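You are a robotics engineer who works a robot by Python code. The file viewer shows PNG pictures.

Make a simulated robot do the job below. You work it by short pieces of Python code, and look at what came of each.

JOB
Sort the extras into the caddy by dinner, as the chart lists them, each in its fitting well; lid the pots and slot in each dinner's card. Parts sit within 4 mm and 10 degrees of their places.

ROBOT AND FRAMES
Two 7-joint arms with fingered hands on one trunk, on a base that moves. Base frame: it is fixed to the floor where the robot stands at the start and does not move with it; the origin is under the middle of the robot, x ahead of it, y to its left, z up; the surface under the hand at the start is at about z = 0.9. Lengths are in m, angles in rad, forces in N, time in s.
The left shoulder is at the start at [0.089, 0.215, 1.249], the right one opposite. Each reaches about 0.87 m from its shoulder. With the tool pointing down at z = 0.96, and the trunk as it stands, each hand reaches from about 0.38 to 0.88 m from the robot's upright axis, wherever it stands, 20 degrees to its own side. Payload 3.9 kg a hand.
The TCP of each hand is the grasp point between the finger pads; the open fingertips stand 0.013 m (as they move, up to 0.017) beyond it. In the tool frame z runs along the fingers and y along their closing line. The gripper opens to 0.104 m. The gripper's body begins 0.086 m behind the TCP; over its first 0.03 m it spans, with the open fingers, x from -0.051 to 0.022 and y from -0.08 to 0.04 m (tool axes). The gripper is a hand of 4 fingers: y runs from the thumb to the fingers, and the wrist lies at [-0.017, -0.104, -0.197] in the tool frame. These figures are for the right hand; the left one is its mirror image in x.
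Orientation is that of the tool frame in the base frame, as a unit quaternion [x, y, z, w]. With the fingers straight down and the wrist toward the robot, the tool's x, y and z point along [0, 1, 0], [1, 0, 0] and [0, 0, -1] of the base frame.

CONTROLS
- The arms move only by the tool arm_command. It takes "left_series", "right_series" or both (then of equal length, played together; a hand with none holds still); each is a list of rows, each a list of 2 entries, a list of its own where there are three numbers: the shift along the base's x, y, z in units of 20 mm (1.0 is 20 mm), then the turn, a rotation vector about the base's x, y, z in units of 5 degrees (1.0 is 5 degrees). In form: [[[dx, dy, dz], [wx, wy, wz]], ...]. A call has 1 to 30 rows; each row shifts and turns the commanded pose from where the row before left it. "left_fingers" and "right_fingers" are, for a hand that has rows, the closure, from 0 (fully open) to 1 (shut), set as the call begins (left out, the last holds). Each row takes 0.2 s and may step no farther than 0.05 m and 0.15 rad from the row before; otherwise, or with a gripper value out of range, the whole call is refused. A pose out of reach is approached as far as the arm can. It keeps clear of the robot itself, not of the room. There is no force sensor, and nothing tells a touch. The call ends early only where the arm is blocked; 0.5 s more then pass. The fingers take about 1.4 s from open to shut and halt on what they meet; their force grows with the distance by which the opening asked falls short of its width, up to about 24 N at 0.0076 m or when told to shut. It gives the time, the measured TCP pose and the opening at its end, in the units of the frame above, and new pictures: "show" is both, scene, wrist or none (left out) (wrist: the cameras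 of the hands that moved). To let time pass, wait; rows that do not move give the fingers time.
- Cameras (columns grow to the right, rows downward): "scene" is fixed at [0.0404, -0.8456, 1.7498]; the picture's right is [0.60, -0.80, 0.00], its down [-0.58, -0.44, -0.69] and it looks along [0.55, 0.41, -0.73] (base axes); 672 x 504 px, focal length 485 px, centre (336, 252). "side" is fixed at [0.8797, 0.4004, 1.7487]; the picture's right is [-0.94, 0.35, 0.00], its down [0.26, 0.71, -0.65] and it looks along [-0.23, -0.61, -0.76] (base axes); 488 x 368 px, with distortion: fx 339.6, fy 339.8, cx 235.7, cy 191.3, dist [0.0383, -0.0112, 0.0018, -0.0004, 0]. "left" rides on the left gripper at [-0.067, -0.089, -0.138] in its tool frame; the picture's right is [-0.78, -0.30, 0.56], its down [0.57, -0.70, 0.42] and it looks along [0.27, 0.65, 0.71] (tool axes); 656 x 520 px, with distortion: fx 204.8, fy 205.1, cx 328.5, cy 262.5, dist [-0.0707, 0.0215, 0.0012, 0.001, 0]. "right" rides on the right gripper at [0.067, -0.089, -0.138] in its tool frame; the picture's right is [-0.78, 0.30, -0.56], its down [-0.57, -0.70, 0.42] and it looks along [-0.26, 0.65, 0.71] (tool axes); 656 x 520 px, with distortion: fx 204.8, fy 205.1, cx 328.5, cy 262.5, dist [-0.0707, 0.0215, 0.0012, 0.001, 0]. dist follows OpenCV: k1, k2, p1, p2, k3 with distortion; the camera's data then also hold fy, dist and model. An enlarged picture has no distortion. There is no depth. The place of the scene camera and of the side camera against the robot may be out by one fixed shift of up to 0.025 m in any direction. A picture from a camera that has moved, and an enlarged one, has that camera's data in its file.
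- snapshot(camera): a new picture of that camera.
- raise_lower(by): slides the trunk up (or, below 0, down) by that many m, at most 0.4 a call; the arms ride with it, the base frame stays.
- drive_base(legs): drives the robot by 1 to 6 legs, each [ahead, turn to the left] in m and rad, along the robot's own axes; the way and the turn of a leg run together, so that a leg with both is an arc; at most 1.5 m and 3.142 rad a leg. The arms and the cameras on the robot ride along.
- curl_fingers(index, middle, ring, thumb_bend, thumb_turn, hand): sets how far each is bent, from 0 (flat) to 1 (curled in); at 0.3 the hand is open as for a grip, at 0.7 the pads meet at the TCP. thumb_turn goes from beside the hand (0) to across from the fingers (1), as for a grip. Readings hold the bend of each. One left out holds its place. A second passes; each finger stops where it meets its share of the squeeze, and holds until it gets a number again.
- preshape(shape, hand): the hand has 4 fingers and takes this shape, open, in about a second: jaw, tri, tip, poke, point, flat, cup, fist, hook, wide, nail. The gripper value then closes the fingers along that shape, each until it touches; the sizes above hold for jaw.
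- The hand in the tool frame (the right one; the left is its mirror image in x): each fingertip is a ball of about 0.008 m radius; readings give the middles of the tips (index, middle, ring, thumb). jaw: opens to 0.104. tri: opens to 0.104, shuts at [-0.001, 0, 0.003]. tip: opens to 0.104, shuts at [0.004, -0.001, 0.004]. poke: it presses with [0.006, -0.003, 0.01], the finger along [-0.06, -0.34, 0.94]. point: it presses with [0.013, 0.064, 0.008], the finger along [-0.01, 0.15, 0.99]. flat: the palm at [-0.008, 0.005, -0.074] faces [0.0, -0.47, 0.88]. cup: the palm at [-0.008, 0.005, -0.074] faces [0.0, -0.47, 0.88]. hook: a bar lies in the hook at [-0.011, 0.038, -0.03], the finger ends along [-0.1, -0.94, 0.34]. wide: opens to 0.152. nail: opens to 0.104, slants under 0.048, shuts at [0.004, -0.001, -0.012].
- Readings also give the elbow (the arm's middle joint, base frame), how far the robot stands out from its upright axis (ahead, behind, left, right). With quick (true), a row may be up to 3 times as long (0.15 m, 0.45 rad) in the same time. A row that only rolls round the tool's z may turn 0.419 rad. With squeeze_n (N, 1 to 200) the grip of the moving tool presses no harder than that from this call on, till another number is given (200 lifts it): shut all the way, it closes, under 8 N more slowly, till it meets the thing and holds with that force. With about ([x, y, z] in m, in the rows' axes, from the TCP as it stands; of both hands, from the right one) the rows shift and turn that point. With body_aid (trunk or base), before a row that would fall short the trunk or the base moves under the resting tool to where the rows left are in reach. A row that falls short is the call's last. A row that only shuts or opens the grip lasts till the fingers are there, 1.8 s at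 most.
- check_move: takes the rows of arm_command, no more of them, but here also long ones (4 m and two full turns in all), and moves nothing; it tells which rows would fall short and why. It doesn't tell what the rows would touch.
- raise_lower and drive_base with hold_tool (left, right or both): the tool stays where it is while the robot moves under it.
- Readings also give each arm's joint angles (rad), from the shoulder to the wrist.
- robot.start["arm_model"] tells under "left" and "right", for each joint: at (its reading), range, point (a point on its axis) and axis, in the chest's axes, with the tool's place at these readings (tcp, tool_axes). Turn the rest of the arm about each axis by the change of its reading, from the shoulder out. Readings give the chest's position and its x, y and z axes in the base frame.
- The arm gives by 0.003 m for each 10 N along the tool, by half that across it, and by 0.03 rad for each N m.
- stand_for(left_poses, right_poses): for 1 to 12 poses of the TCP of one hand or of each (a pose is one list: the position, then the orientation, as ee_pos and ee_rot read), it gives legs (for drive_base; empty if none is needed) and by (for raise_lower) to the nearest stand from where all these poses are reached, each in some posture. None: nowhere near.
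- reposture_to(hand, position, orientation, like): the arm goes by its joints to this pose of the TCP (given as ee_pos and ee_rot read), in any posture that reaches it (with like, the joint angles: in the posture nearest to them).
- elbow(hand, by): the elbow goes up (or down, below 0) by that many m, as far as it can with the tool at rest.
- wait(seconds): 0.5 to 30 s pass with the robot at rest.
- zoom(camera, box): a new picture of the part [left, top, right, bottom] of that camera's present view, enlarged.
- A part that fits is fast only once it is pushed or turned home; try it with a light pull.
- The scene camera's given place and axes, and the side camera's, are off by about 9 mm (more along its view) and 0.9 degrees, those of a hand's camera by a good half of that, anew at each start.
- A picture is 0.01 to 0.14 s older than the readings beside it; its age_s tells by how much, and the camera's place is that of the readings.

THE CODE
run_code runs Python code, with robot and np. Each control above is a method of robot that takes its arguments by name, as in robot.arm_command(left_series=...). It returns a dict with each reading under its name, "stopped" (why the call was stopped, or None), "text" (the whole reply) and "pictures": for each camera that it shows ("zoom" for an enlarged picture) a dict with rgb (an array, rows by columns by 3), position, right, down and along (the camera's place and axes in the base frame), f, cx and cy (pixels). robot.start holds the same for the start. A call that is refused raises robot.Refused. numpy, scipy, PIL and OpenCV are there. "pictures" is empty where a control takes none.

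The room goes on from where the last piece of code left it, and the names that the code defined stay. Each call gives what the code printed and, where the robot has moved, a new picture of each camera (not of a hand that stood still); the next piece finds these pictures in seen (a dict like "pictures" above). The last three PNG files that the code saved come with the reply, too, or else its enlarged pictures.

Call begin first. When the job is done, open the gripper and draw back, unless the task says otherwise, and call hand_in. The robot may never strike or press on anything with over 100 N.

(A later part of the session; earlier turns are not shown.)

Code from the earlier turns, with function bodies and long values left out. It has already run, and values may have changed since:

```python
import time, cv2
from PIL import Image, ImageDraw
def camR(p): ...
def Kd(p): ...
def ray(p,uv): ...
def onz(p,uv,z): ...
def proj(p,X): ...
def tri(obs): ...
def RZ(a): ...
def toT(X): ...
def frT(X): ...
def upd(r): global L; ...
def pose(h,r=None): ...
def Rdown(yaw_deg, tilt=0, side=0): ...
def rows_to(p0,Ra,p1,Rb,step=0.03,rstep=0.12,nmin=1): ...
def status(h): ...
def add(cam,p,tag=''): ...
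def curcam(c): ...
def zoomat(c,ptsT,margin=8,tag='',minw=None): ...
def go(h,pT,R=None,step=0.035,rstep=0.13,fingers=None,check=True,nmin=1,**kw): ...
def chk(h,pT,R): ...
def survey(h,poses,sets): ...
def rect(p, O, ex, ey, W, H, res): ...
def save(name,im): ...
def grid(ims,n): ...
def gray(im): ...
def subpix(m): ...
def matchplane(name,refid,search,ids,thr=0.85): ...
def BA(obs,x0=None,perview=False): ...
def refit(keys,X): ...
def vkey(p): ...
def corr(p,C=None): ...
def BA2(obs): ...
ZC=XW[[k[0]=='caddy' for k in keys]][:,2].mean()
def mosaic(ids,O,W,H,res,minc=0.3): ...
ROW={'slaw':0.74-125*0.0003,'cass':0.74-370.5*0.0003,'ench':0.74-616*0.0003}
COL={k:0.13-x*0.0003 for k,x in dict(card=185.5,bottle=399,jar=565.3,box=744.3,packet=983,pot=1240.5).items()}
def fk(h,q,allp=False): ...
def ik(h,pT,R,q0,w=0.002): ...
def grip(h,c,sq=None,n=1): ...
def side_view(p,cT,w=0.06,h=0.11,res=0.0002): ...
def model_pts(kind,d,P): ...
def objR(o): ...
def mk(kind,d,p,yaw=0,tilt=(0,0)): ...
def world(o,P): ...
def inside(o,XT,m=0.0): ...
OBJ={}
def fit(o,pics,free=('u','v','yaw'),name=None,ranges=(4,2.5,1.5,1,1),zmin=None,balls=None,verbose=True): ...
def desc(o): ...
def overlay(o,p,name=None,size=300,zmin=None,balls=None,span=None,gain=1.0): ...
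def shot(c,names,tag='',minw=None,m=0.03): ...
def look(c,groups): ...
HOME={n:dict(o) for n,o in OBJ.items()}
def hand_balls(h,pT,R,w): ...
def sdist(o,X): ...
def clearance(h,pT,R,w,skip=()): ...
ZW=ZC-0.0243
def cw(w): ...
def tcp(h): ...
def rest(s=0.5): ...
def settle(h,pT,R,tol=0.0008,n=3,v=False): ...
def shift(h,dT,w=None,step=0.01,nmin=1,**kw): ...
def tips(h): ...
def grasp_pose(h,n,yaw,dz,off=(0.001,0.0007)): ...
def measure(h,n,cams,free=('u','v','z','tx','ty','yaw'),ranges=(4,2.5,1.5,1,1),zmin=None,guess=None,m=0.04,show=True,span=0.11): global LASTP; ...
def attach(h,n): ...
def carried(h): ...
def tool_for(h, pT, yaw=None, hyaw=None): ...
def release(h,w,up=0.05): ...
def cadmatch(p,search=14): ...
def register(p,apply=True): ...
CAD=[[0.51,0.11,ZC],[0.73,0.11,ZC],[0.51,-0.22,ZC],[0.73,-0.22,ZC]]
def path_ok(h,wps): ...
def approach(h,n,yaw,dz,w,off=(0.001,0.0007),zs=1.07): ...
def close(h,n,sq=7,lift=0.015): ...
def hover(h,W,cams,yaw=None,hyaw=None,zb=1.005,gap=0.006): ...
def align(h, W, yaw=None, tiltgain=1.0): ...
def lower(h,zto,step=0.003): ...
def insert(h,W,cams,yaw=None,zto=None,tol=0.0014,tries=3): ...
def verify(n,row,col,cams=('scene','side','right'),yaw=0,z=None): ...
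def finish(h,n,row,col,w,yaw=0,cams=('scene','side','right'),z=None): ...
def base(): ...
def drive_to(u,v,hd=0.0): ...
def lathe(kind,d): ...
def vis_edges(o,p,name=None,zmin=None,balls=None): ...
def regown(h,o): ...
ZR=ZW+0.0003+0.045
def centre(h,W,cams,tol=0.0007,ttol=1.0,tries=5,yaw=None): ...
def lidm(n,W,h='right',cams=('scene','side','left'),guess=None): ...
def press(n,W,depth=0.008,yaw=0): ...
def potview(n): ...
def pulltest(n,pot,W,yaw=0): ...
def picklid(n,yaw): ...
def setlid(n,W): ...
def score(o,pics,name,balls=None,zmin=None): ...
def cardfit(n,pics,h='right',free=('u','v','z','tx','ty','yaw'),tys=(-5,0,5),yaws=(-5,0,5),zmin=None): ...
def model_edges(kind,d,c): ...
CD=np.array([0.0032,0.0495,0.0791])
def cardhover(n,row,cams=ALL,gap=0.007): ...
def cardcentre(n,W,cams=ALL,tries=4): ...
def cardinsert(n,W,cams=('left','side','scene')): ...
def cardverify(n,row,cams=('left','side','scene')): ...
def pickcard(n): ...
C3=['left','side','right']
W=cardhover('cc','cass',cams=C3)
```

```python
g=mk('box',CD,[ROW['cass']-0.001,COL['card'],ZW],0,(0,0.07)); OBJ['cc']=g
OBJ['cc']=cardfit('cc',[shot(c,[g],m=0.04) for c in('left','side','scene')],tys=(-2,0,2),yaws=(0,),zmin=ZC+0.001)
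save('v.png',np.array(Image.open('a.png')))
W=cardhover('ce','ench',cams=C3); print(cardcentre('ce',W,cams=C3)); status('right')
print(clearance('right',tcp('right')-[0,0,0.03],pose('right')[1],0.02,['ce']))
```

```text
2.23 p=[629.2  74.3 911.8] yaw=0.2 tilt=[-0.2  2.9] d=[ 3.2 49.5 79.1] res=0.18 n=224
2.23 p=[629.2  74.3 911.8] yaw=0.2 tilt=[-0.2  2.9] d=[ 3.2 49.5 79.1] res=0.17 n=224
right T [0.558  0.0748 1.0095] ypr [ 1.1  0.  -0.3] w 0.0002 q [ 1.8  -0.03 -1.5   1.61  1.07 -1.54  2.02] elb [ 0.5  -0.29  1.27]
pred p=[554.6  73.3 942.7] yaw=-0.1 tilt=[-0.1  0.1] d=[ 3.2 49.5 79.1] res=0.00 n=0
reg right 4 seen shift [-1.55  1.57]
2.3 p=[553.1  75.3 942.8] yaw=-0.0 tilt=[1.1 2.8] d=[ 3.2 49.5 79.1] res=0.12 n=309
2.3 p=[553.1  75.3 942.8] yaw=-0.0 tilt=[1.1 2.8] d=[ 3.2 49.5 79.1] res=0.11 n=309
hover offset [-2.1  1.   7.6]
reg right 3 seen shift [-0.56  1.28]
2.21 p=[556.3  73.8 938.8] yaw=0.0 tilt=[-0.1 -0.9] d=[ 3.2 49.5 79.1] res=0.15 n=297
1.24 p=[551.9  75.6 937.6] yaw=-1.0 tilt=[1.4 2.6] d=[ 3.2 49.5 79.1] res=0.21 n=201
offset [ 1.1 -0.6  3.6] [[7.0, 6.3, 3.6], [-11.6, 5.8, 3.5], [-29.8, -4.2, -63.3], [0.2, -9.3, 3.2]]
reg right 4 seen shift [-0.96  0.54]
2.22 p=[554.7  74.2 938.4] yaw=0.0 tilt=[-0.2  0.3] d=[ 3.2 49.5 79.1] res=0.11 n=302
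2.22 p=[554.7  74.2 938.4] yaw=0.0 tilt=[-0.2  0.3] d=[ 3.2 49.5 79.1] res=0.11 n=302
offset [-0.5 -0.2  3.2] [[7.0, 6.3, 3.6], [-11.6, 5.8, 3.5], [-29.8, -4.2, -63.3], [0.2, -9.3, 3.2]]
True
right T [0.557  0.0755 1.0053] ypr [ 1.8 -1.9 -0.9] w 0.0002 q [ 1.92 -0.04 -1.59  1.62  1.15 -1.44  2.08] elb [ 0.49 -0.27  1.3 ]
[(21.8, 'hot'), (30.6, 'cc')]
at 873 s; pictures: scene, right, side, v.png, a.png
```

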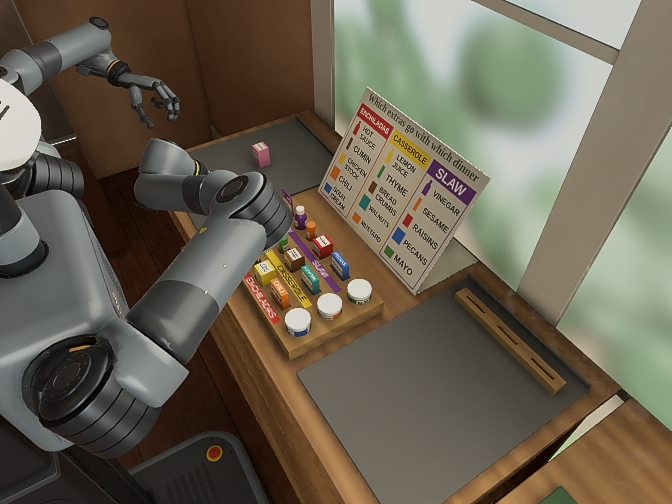

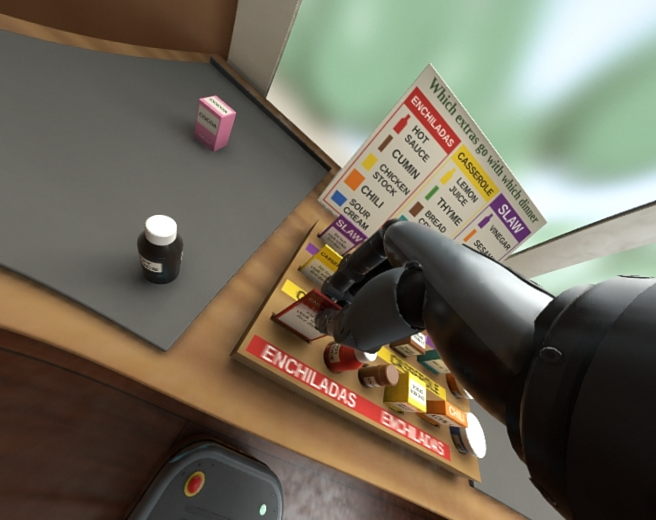

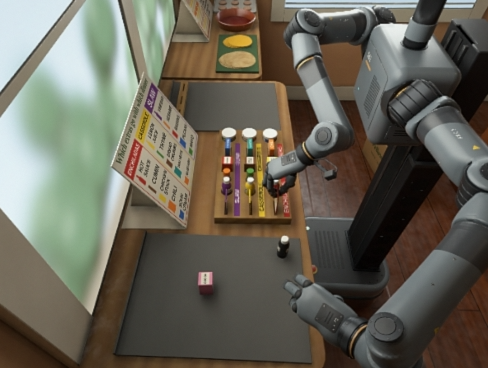

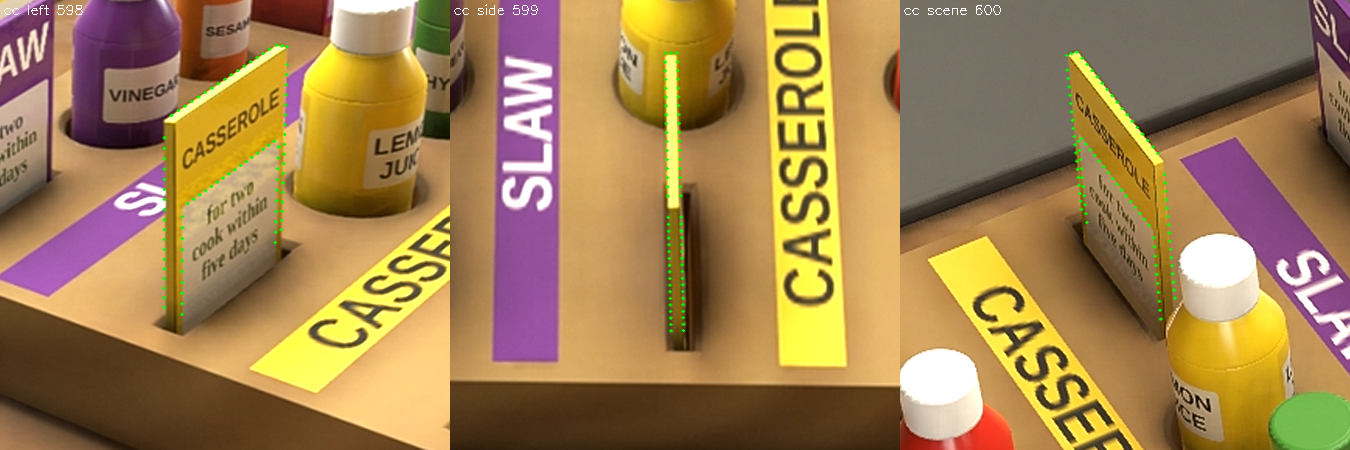

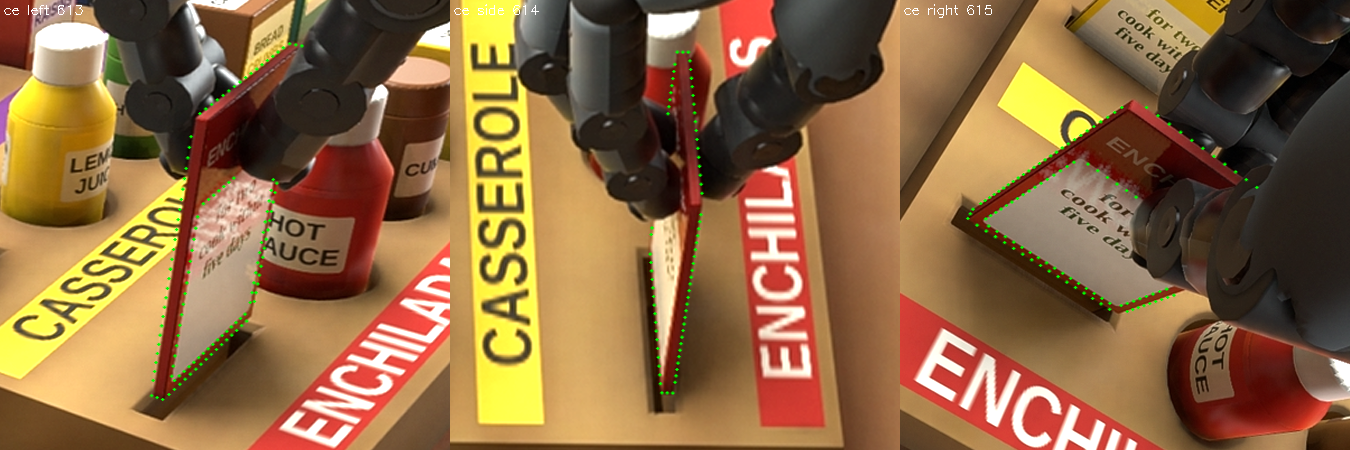

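```python
cardinsert('ce',W,cams=('left','side'))
if OBJ['ce']['p'][2]-ZW>0.0035: raise RuntimeError('high')
release('right',0.022,up=0.08)
go('right',[0.62,-0.15,1.09],Rdown(0)); go('right',[0.62,-0.55,1.1],Rdown(0)); rest(); status('right')
ims=[]
for n,row in(('cs','slaw'),('cc','cass'),('ce','ench')):
    g=mk('box',CD,[ROW[row],COL['card'],ZW]); OBJ[n]=g; pics=[shot(c,[g],m=0.04) for c in('left','side','scene')]
    OBJ[n]=o=cardfit(n,pics,tys=(-4,-2,0,2,4),yaws=(0,),zmin=ZC+0.001) if False else None
    res=[]
    OBJ[n]=g
    for ty in(-4,-2,0,2,4):
        f=fit(mk('box',CD,g['p'],0,(0,np.deg2rad(ty))),pics,('u','v','z','ty','yaw'),n,ranges=(2,1.2,0.8),zmin=ZC+0.001,verbose=False); res.append((score(f,pics,n,None,ZC+0.001),f))
    s,o=max(res,key=lambda r:r[0]); OBJ[n]=o
    print(n,round(s,2),desc(o),[((o['p']+objR(o)@[0,0,z]-g['p']-[0,0,z])*1000).round(1) for z in(0,0.04,0.079)])
    ims+=[overlay(o,p,n,size=330,span=0.12,zmin=ZC+0.001) for p in pics]
save('a.png',grid(ims,3))
```

```text
lowered -8.7 of -9.2 w 0.0002 [[7.0, 6.3, 3.6], [-11.6, 5.8, 3.5], [-29.8, -4.2, -63.3], [0.2, -9.3, 3.2]]
2.05 p=[557.8  66.1 930.7] yaw=0.4 tilt=[-5.3 -1.5] d=[ 3.2 49.5 79.1] res=0.17 n=122
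lowered -18.7 of -19.3 w 0.0002 [[7.0, 6.3, 3.6], [-11.6, 5.8, 3.5], [-29.8, -4.2, -63.3], [0.2, -9.3, 3.2]]
1.91 p=[556.4  65.5 910.3] yaw=-3.0 tilt=[-2.9 -0.4] d=[ 3.2 49.5 79.1] res=0.15 n=95
above floor -0.7
open 0.0224
right T [ 0.6174 -0.5534  1.0991] ypr [-0.  -0.1 -0.2] w 0.0224 q [ 0.11  0.92  0.28  2.39  0.95 -1.75  0.5 ] elb [ 0.27 -0.66  1.06]
cs 2.23 p=[702.6  74.8 911.4] yaw=-0.5 tilt=[ 0.  -0.8] d=[ 3.2 49.5 79.1] res=0.13 n=229 [array([0.1, 0.5, 0.4]), array([-0.4,  0.5,  0.4]), array([-0.9,  0.5,  0.4])]
cc 2.28 p=[629.6  74.9 911.4] yaw=0.1 tilt=[0.  2.7] d=[ 3.2 49.5 79.1] res=0.16 n=219 [array([0.7, 0.6, 0.5]), array([2.6, 0.6, 0.5]), array([4.5, 0.6, 0.4])]
ce 2.32 p=[555.8  74.2 910.9] yaw=0.1 tilt=[ 0.  -0.3] d=[ 3.2 49.5 79.1] res=0.17 n=218 [array([ 0.6, -0.2,  0. ]), array([ 0.4, -0.2,  0. ]), array([ 0.2, -0.2,  0. ])]
at 888 s; pictures: scene, right, side, a.png
```

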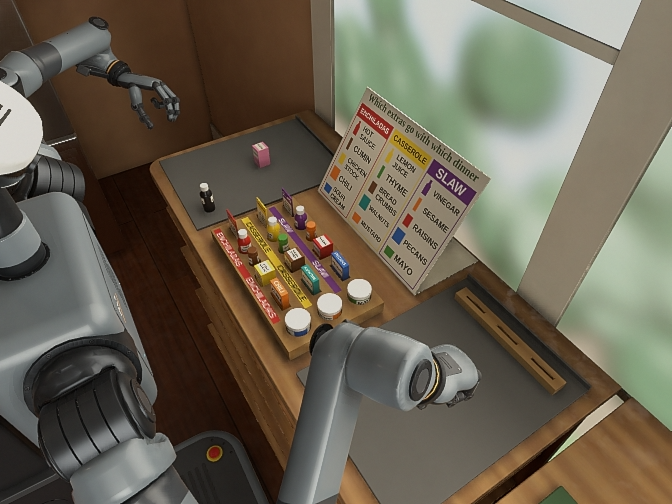

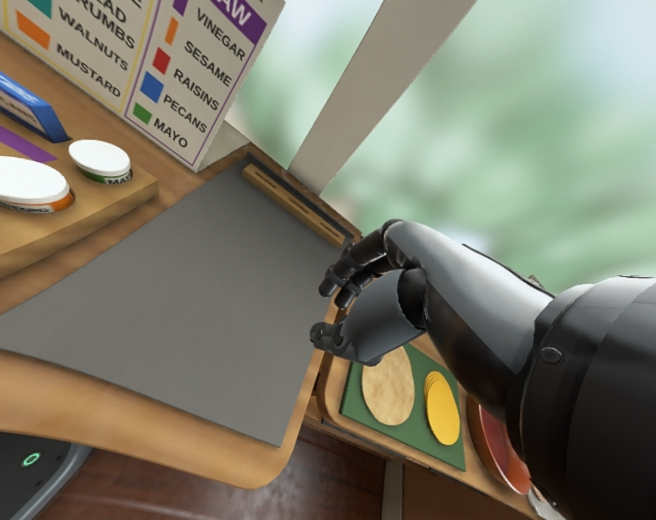

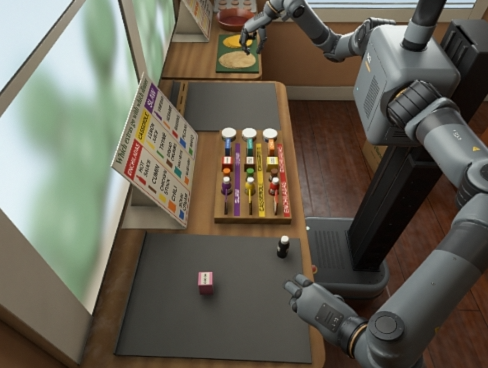

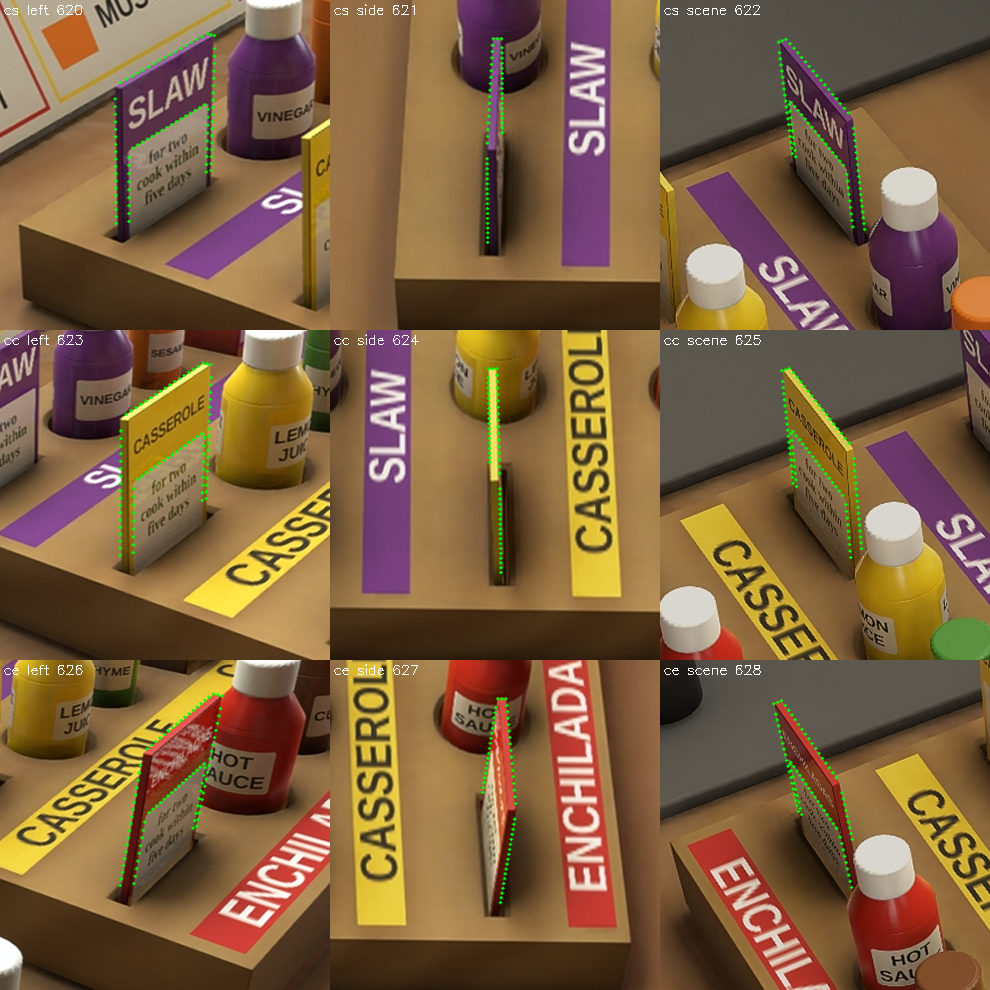

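```python
r=upd(robot.elbow(hand='right',by=0.12)); status('right')
go('right',[0.65,-0.2,1.08],Rdown(0))
keep=dict(OBJ['cc']); OBJ['cc']=mk('box',CD,[ROW['cass']+0.0015,COL['card'],ZW])
approach('right','cc',0,0.010,0.024,off=(0.001,-0.0015),zs=1.06); OBJ['cc']=keep; status('right')
grip('right',1.0,sq=4); rest(0.8); print(tips('right'))
def cardnow(n):
    g=OBJ[n]; pics=[shot(c,[g],m=0.04) for c in('left','side')]; bl=hand_balls('right',tcp('right'),pose('right')[1],0.001); res=[]
    for ty in(-3,-1.5,0,1.5,3):
        f=fit(mk('box',CD,[ROW['cass'],COL['card'],ZW+0.0003],0,(0,np.deg2rad(ty))),pics,('u','v','ty','yaw'),n,ranges=(2,1.2,0.8),zmin=ZC+0.001,balls=bl,verbose=False); res.append((score(f,pics,n,bl,ZC+0.001),f))
    s,o=max(res,key=lambda r:r[0]); OBJ[n]=o; print(round(s,2),desc(o)); save('a.png',grid([overlay(o,p,n,size=450,span=0.12,zmin=ZC+0.001,balls=bl) for p in pics],2)); return o
cardnow('cc')
```

```text
right T [ 0.6185 -0.5529  1.1001] ypr [ 0.2 -0.  -0.2] w 0.0224 q [-0.15  1.37  0.38  2.39  1.19 -1.37  0.68] elb [ 0.22 -0.71  1.17]
cc clear [(23.6, 'cs'), (24.1, 'lem')]
grasp err [ 0.7  2.2 -0.8] w 0.0233
grasp err [ 1.2 -0.4  0.1]
right T [0.6307 0.0757 0.9799] ypr [-0.2  0.   0. ] w 0.0233 q [ 1.79 -0.06 -1.62  1.38  1.1  -1.35  1.92] elb [ 0.49 -0.28  1.26]
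[[6.6, 7.7, 3.6], [-11.0, 6.8, 4.0], [-29.6, -6.4, -61.1], [1.4, -8.9, 3.1]]
2.1 p=[628.8  74.  911.2] yaw=-1.8 tilt=[0.  1.2] d=[ 3.2 49.5 79.1] res=0.22 n=124
at 903 s; pictures: scene, right, side, a.png
```

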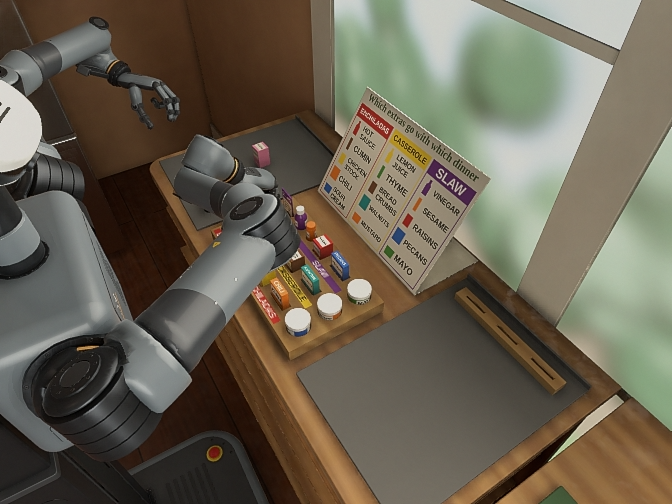

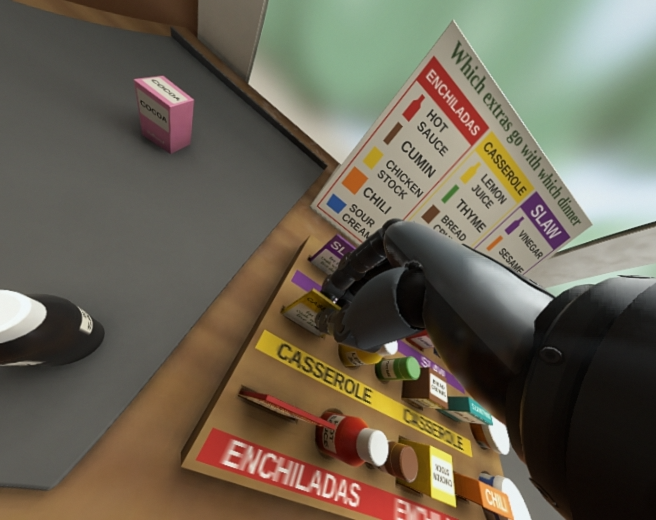

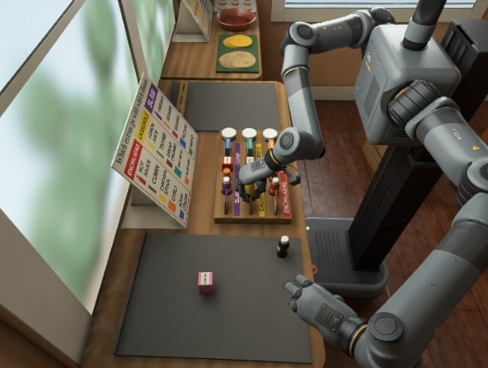

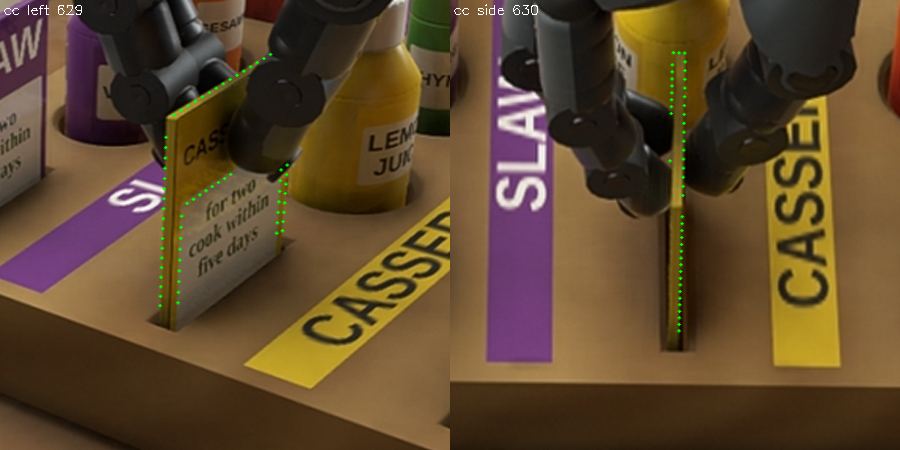

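```python
def cardnow(n):
    g=OBJ[n]; regown('right',g); pics=[shot(c,[g],m=0.04) for c in('left','side','right')]; bl=hand_balls('right',tcp('right'),pose('right')[1],0.001); res=[]
    for ty in(-2,0,2,4):
        for du in(-0.0015,0.001):
            f=fit(mk('box',CD,[ROW['cass']+du,COL['card'],ZW+0.0003],0,(0,np.deg2rad(ty))),pics,('u','v','ty','yaw'),n,ranges=(1.5,1.2,0.8),zmin=ZC+0.001,balls=bl,verbose=False); res.append((score(f,pics,n,bl,ZC+0.001),f))
    s,o=max(res,key=lambda r:r[0]); OBJ[n]=o; print(round(s,2),desc(o)); save('a.png',grid([overlay(o,p,n,size=450,span=0.12,zmin=ZC+0.001,balls=bl) for p in pics],3)); return o
o=cardnow('cc'); attach('right','cc')
Wc=np.array([ROW['cass'],COL['card']]); shift('right',[0,0,0.002]); rest(); carried('right'); align('right',Wc,0); shift('right',[0,0,-0.002]); rest()
o=cardnow('cc')
```

```text
reg right 7 seen shift [0.51 1.12]
2.17 p=[629.9  74.3 911.2] yaw=-0.9 tilt=[0.  0.7] d=[ 3.2 49.5 79.1] res=0.20 n=138
reg right 7 seen shift [-0.34  2.22]
1.9 p=[628.7  74.2 911.2] yaw=-2.2 tilt=[ 0.  -1.2] d=[ 3.2 49.5 79.1] res=0.14 n=127
at 906 s; pictures: scene, side, a.png
```

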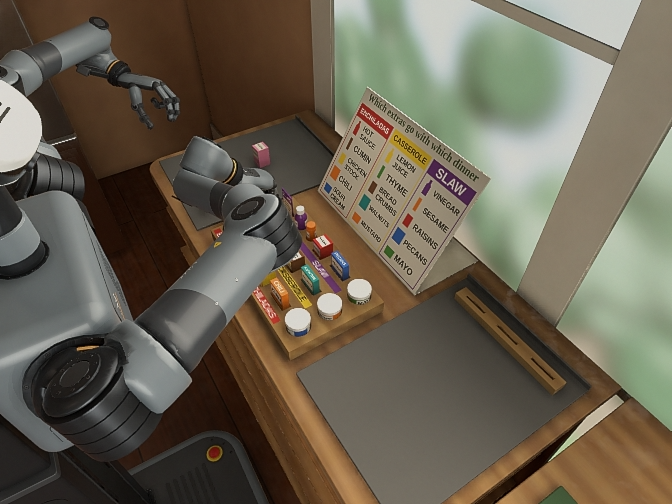

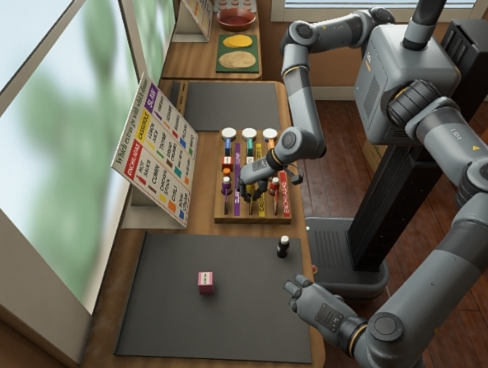

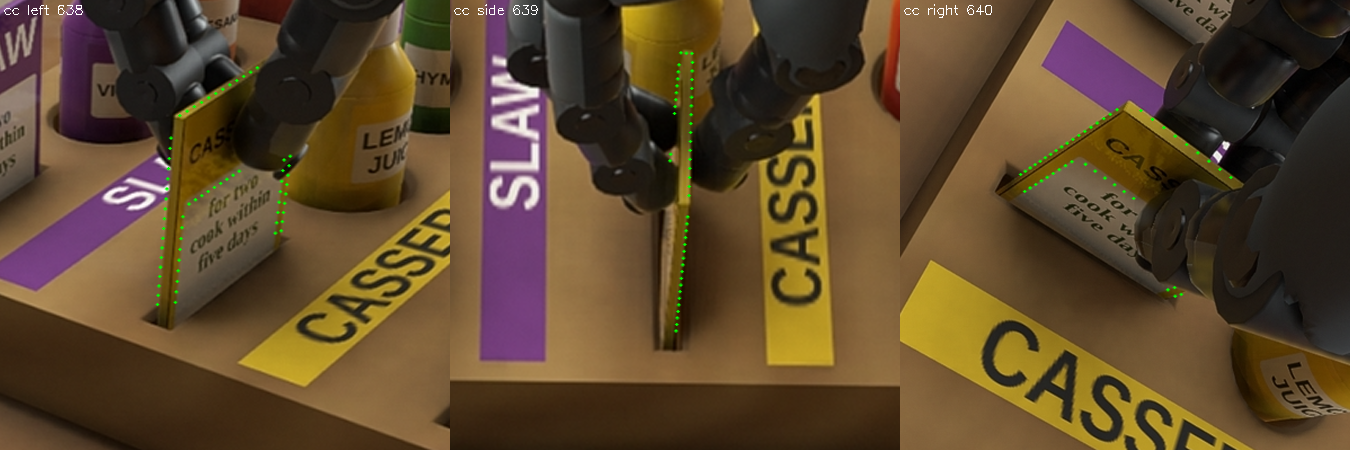

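```python
shift('right',[0.0008,0,-0.0005]); rest()
grip('right',cw(0.007),sq=3,n=4); rest(1.0); release('right',0.022,up=0.09)
go('right',[0.62,-0.15,1.1],Rdown(0)); go('right',[0.56,-0.58,1.12],Rdown(10)); rest(2); status('right')
for c in('side','scene'): register(zoomat(c,CAD),apply=False)
regown('right',OBJ['cc']) if False else register(zoomat('left',CAD))
ims=[]
for n,row in(('cs','slaw'),('cc','cass'),('ce','ench')):
    g=mk('box',CD,[ROW[row],COL['card'],ZW]); OBJ[n]=g; pics=[shot(c,[g],m=0.04) for c in('left','side','scene')]; res=[]
    for ty in(-4,-2,0,2,4):
        f=fit(mk('box',CD,g['p'],0,(0,np.deg2rad(ty))),pics,('u','v','z','ty','yaw'),n,ranges=(2,1.2,0.8),zmin=ZC+0.001,verbose=False); res.append((score(f,pics,n,None,ZC+0.001),f))
    s,o=max(res,key=lambda r:r[0]); OBJ[n]=o
    print(n,round(s,2),desc(o),[((o['p']+objR(o)@[0,0,z]-g['p']-[0,0,z])*1000).round(1) for z in(0,0.04,0.079)])
    ims+=[overlay(o,p,n,size=300,span=0.12,zmin=ZC+0.001) for p in pics]
save('a.png',grid(ims,3))
```

```text
open 0.0208
right T [ 0.6008 -0.2921  1.1044] ypr [ 3.5 -0.  -0.3] w 0.0208 q [ 0.74  0.73 -0.59  2.51  0.69 -2.01  1.16] elb [ 0.43 -0.58  1.08]
reg side 29 seen shift [0.02 0.2 ]
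reg scene 7 seen shift [ 0.12 -0.22]
reg left 17 seen shift [ 0.01 -0.05]
cs 1.87 p=[702.7  73.8 911.5] yaw=-0.4 tilt=[ 0.  -0.9] d=[ 3.2 49.5 79.1] res=0.13 n=203 [array([ 0.2, -0.6,  0.6]), array([-0.4, -0.6,  0.6]), array([-1. , -0.6,  0.6])]
cc 1.6 p=[628.9  73.9 911.3] yaw=-2.5 tilt=[ 0. -0.] d=[ 3.2 49.5 79.1] res=0.18 n=158 [array([ 0.1, -0.5,  0.4]), array([ 0.1, -0.5,  0.4]), array([ 0.1, -0.5,  0.4])]
ce 2.03 p=[555.2  73.7 911.1] yaw=-0.1 tilt=[0.  0.1] d=[ 3.2 49.5 79.1] res=0.22 n=186 [array([ 0. , -0.7,  0.2]), array([ 0.1, -0.7,  0.2]), array([ 0.1, -0.7,  0.2])]
at 921 s; pictures: scene, right, side, a.png
```

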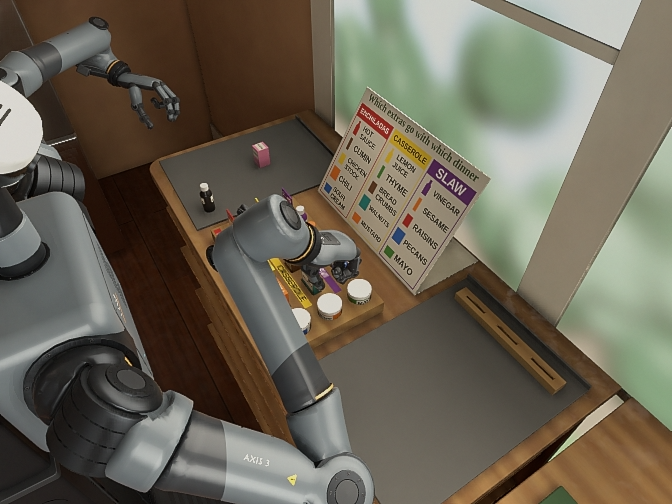

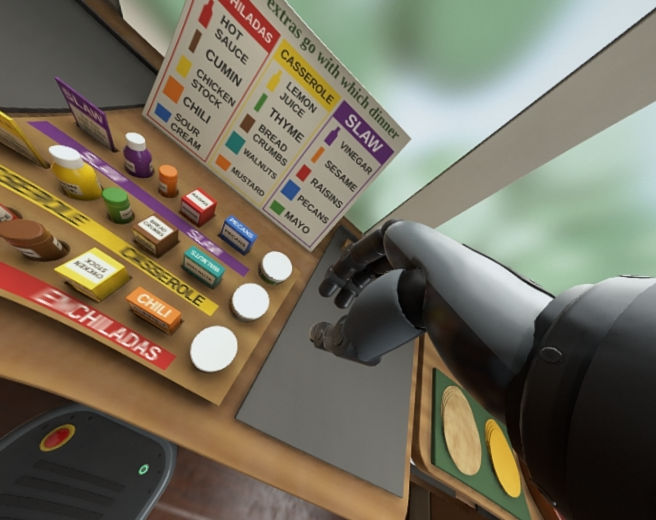

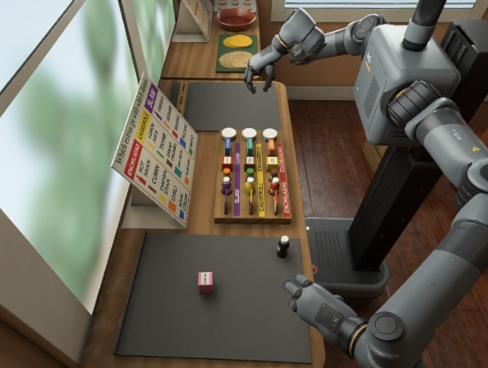

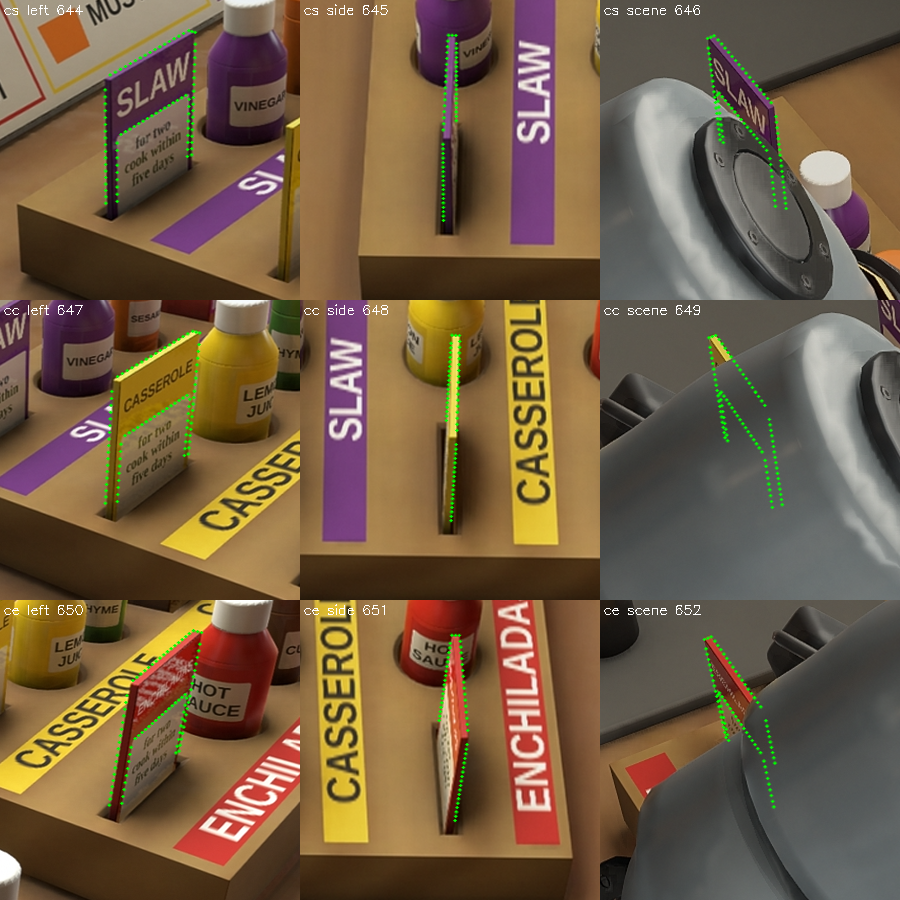

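```python
r=upd(robot.drive_base(legs=[[-0.17,0]])); print(r['stopped'],base())
go('right',[0.5,-0.33,1.12],Rdown(0)); go('right',[0.48,-0.62,1.14],Rdown(10)); status('right')
upd(robot.preshape(shape='jaw',hand='right')); upd(robot.preshape(shape='jaw',hand='left')); rest(3); status('left')
for c in('side','scene'): register(zoomat(c,CAD),apply=False)
PLAN=dict(hot=('ench','bottle'),cum=('ench','jar'),chk=('ench','box'),chi=('ench','packet'),lem=('cass','bottle'),thy=('cass','jar'),bre=('cass','box'),wal=('cass','packet'),vin=('slaw','bottle'),ses=('slaw','jar'),rai=('slaw','box'),pec=('slaw','packet'))
for n,(row,col) in PLAN.items():
    o=OBJ[n]; g=mk(o['kind'],o['d'],[ROW[row],COL[col],ZW]); OBJ[n]=g
    f=fit(g,[shot(c,[g],m=0.035) for c in('scene','side')],('u','v','z','yaw'),n,ranges=(2,1.5,1,0.8),zmin=ZC+0.001,verbose=False); OBJ[n]=f
    print(n,row,((f['p']-g['p'])*1000).round(1),round(np.rad2deg(f['yaw']),1),round(f['res'],2))
for n,row in(('l2','ench'),('l3','cass'),('l1','slaw')):
    g=mk('lid',OBJ[n]['d'],[ROW[row],COL['pot'],ZR-0.0063]); OBJ[n]=g
    f=fit(g,[shot(c,[g],m=0.035) for c in('scene','side')],('u','v','z','tx','ty'),n,ranges=(2,1.5,1,0.8),verbose=False); print(n,row,((f['p']-g['p'])*1000).round(1),np.rad2deg(f['tilt']).round(1))
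for n,row in(('cs','slaw'),('cc','cass'),('ce','ench')):
    f=fit(OBJ[n],[shot(c,[n],m=0.035) for c in('scene','side')],('u','v','z','ty','yaw'),n,ranges=(1.5,1,0.8),zmin=ZC+0.001,verbose=False); print(n,((f['p']-[ROW[row],COL['card'],ZW])*1000).round(1),np.rad2deg(f['tilt']).round(1),round(np.rad2deg(f['yaw']),1))
for n in('soy','coc'):
    f=fit(HOME[n],[shot(c,[n],m=0.035) for c in('scene','side')],('u','v','yaw'),n,ranges=(2,1.5,1),verbose=False); print(n,'moved',((f['p']-HOME[n]['p'])*1000).round(1))
a=robot.zoom(camera='scene',box=[205,175,415,360])['pictures']['zoom']['rgb']; b=robot.zoom(camera='side',box=[185,118,325,228])['pictures']['zoom']['rgb']
save('a.png',a); save('b.png',cv2.resize(b,None,fx=1.5,fy=1.5,interpolation=cv2.INTER_CUBIC))
```

```text
None (array([-0.0149, -0.1932]), np.float64(-0.029862863203199363))
right T [ 0.4817 -0.6199  1.1392] ypr [10.  -0.4  0.4] w 0.0208 q [ 0.15  1.16  0.39  2.08  1.29 -1.59  0.21] elb [ 0.1  -0.69  1.12]
left T [0.3499 0.4037 1.0833] ypr [-24.6 -17.1 -31.6] w 0.1032 q [ 2.26  2.14 -2.49  1.04  2.85 -1.6  -1.09] elb [0.06 0.3  1.29]
reg side 29 seen shift [0.02 0.2 ]
reg scene 29 seen shift [ 0.12 -0.22]
hot ench [-0.5 -0.1 -0.1] 0.0 0.15
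cum ench [-1.3  0.6  0.1] 0.0 0.12
chk ench [ 1.1 -0.4  0.2] -0.3 0.11
chi ench [0.7 1.4 0.2] 0.9 0.06
lem cass [ 1.1  0.6 -0.1] 0.0 0.13
thy cass [0.4 0.3 0.2] 0.0 0.14
bre cass [ 0.4 -0.2 -0.4] -1.6 0.26
wal cass [-0.8 -0.6  0.4] 0.4 0.1
vin slaw [-0.  -0.3  0. ] 0.0 0.13
ses slaw [0.9 1.5 0.2] 0.0 0.15
rai slaw [0.7 0.9 0.2] -0.3 0.11
pec slaw [ 0.7 -0.6  0.6] -1.4 0.07
l2 ench [0.2 0.7 0.1] [-0.4 -0.1]
l3 cass [-0.1 -0.7  0. ] [-0.4 -0.2]
l1 slaw [-0.6 -0.7  0.1] [-0.5 -0.3]
cs [-0.1  0.1  0.7] [ 0.  -0.7] -0.8
cc [ 0.3 -0.2  0.4] [ 0.  -0.2] -2.9
ce [0.5 0.  0.1] [ 0.  -0.2] -0.3
soy moved [ 0.9 -0.6  0. ]
coc moved [ 0.2 -0.6  0. ]
at 931 s; pictures: scene, right, left, side, a.png, b.png
```

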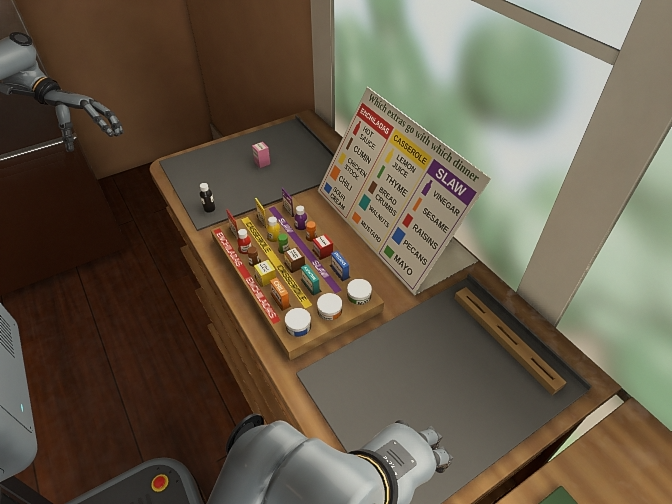

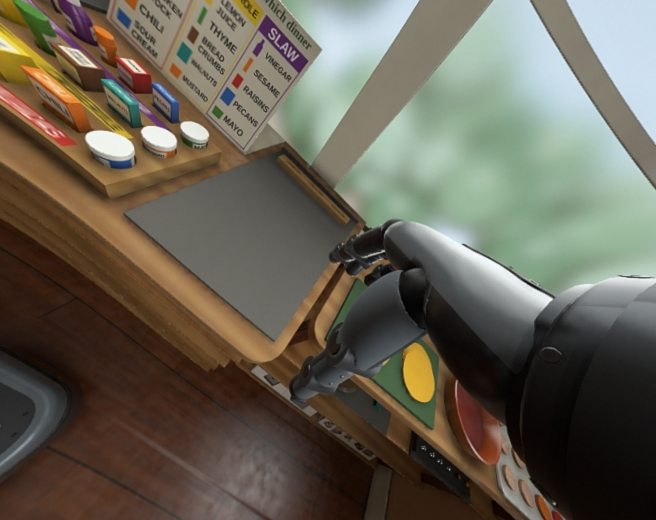

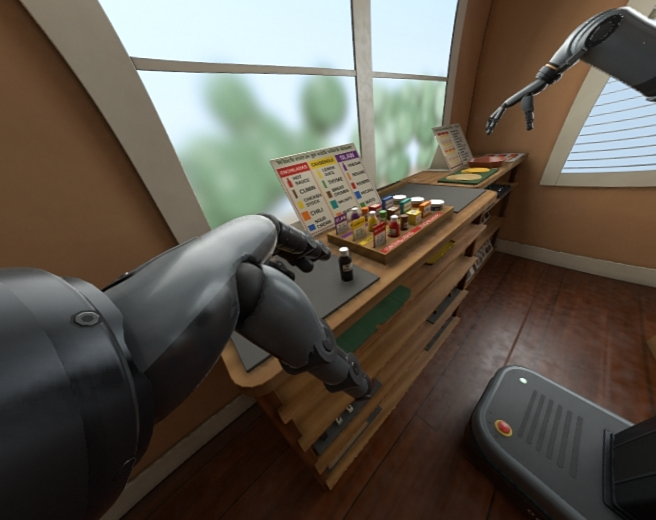

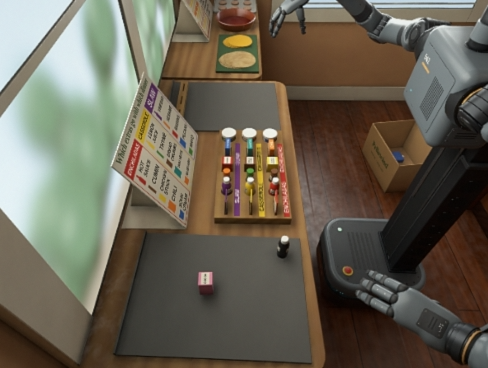

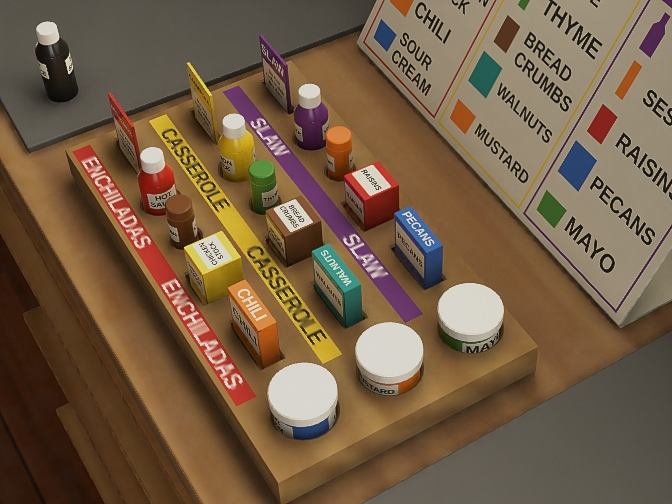

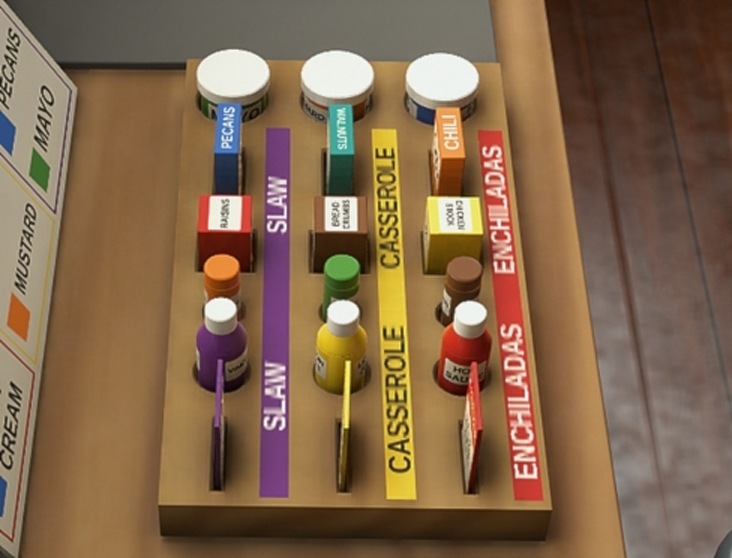

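Request:
hand_in()

```text
Handed in.
```

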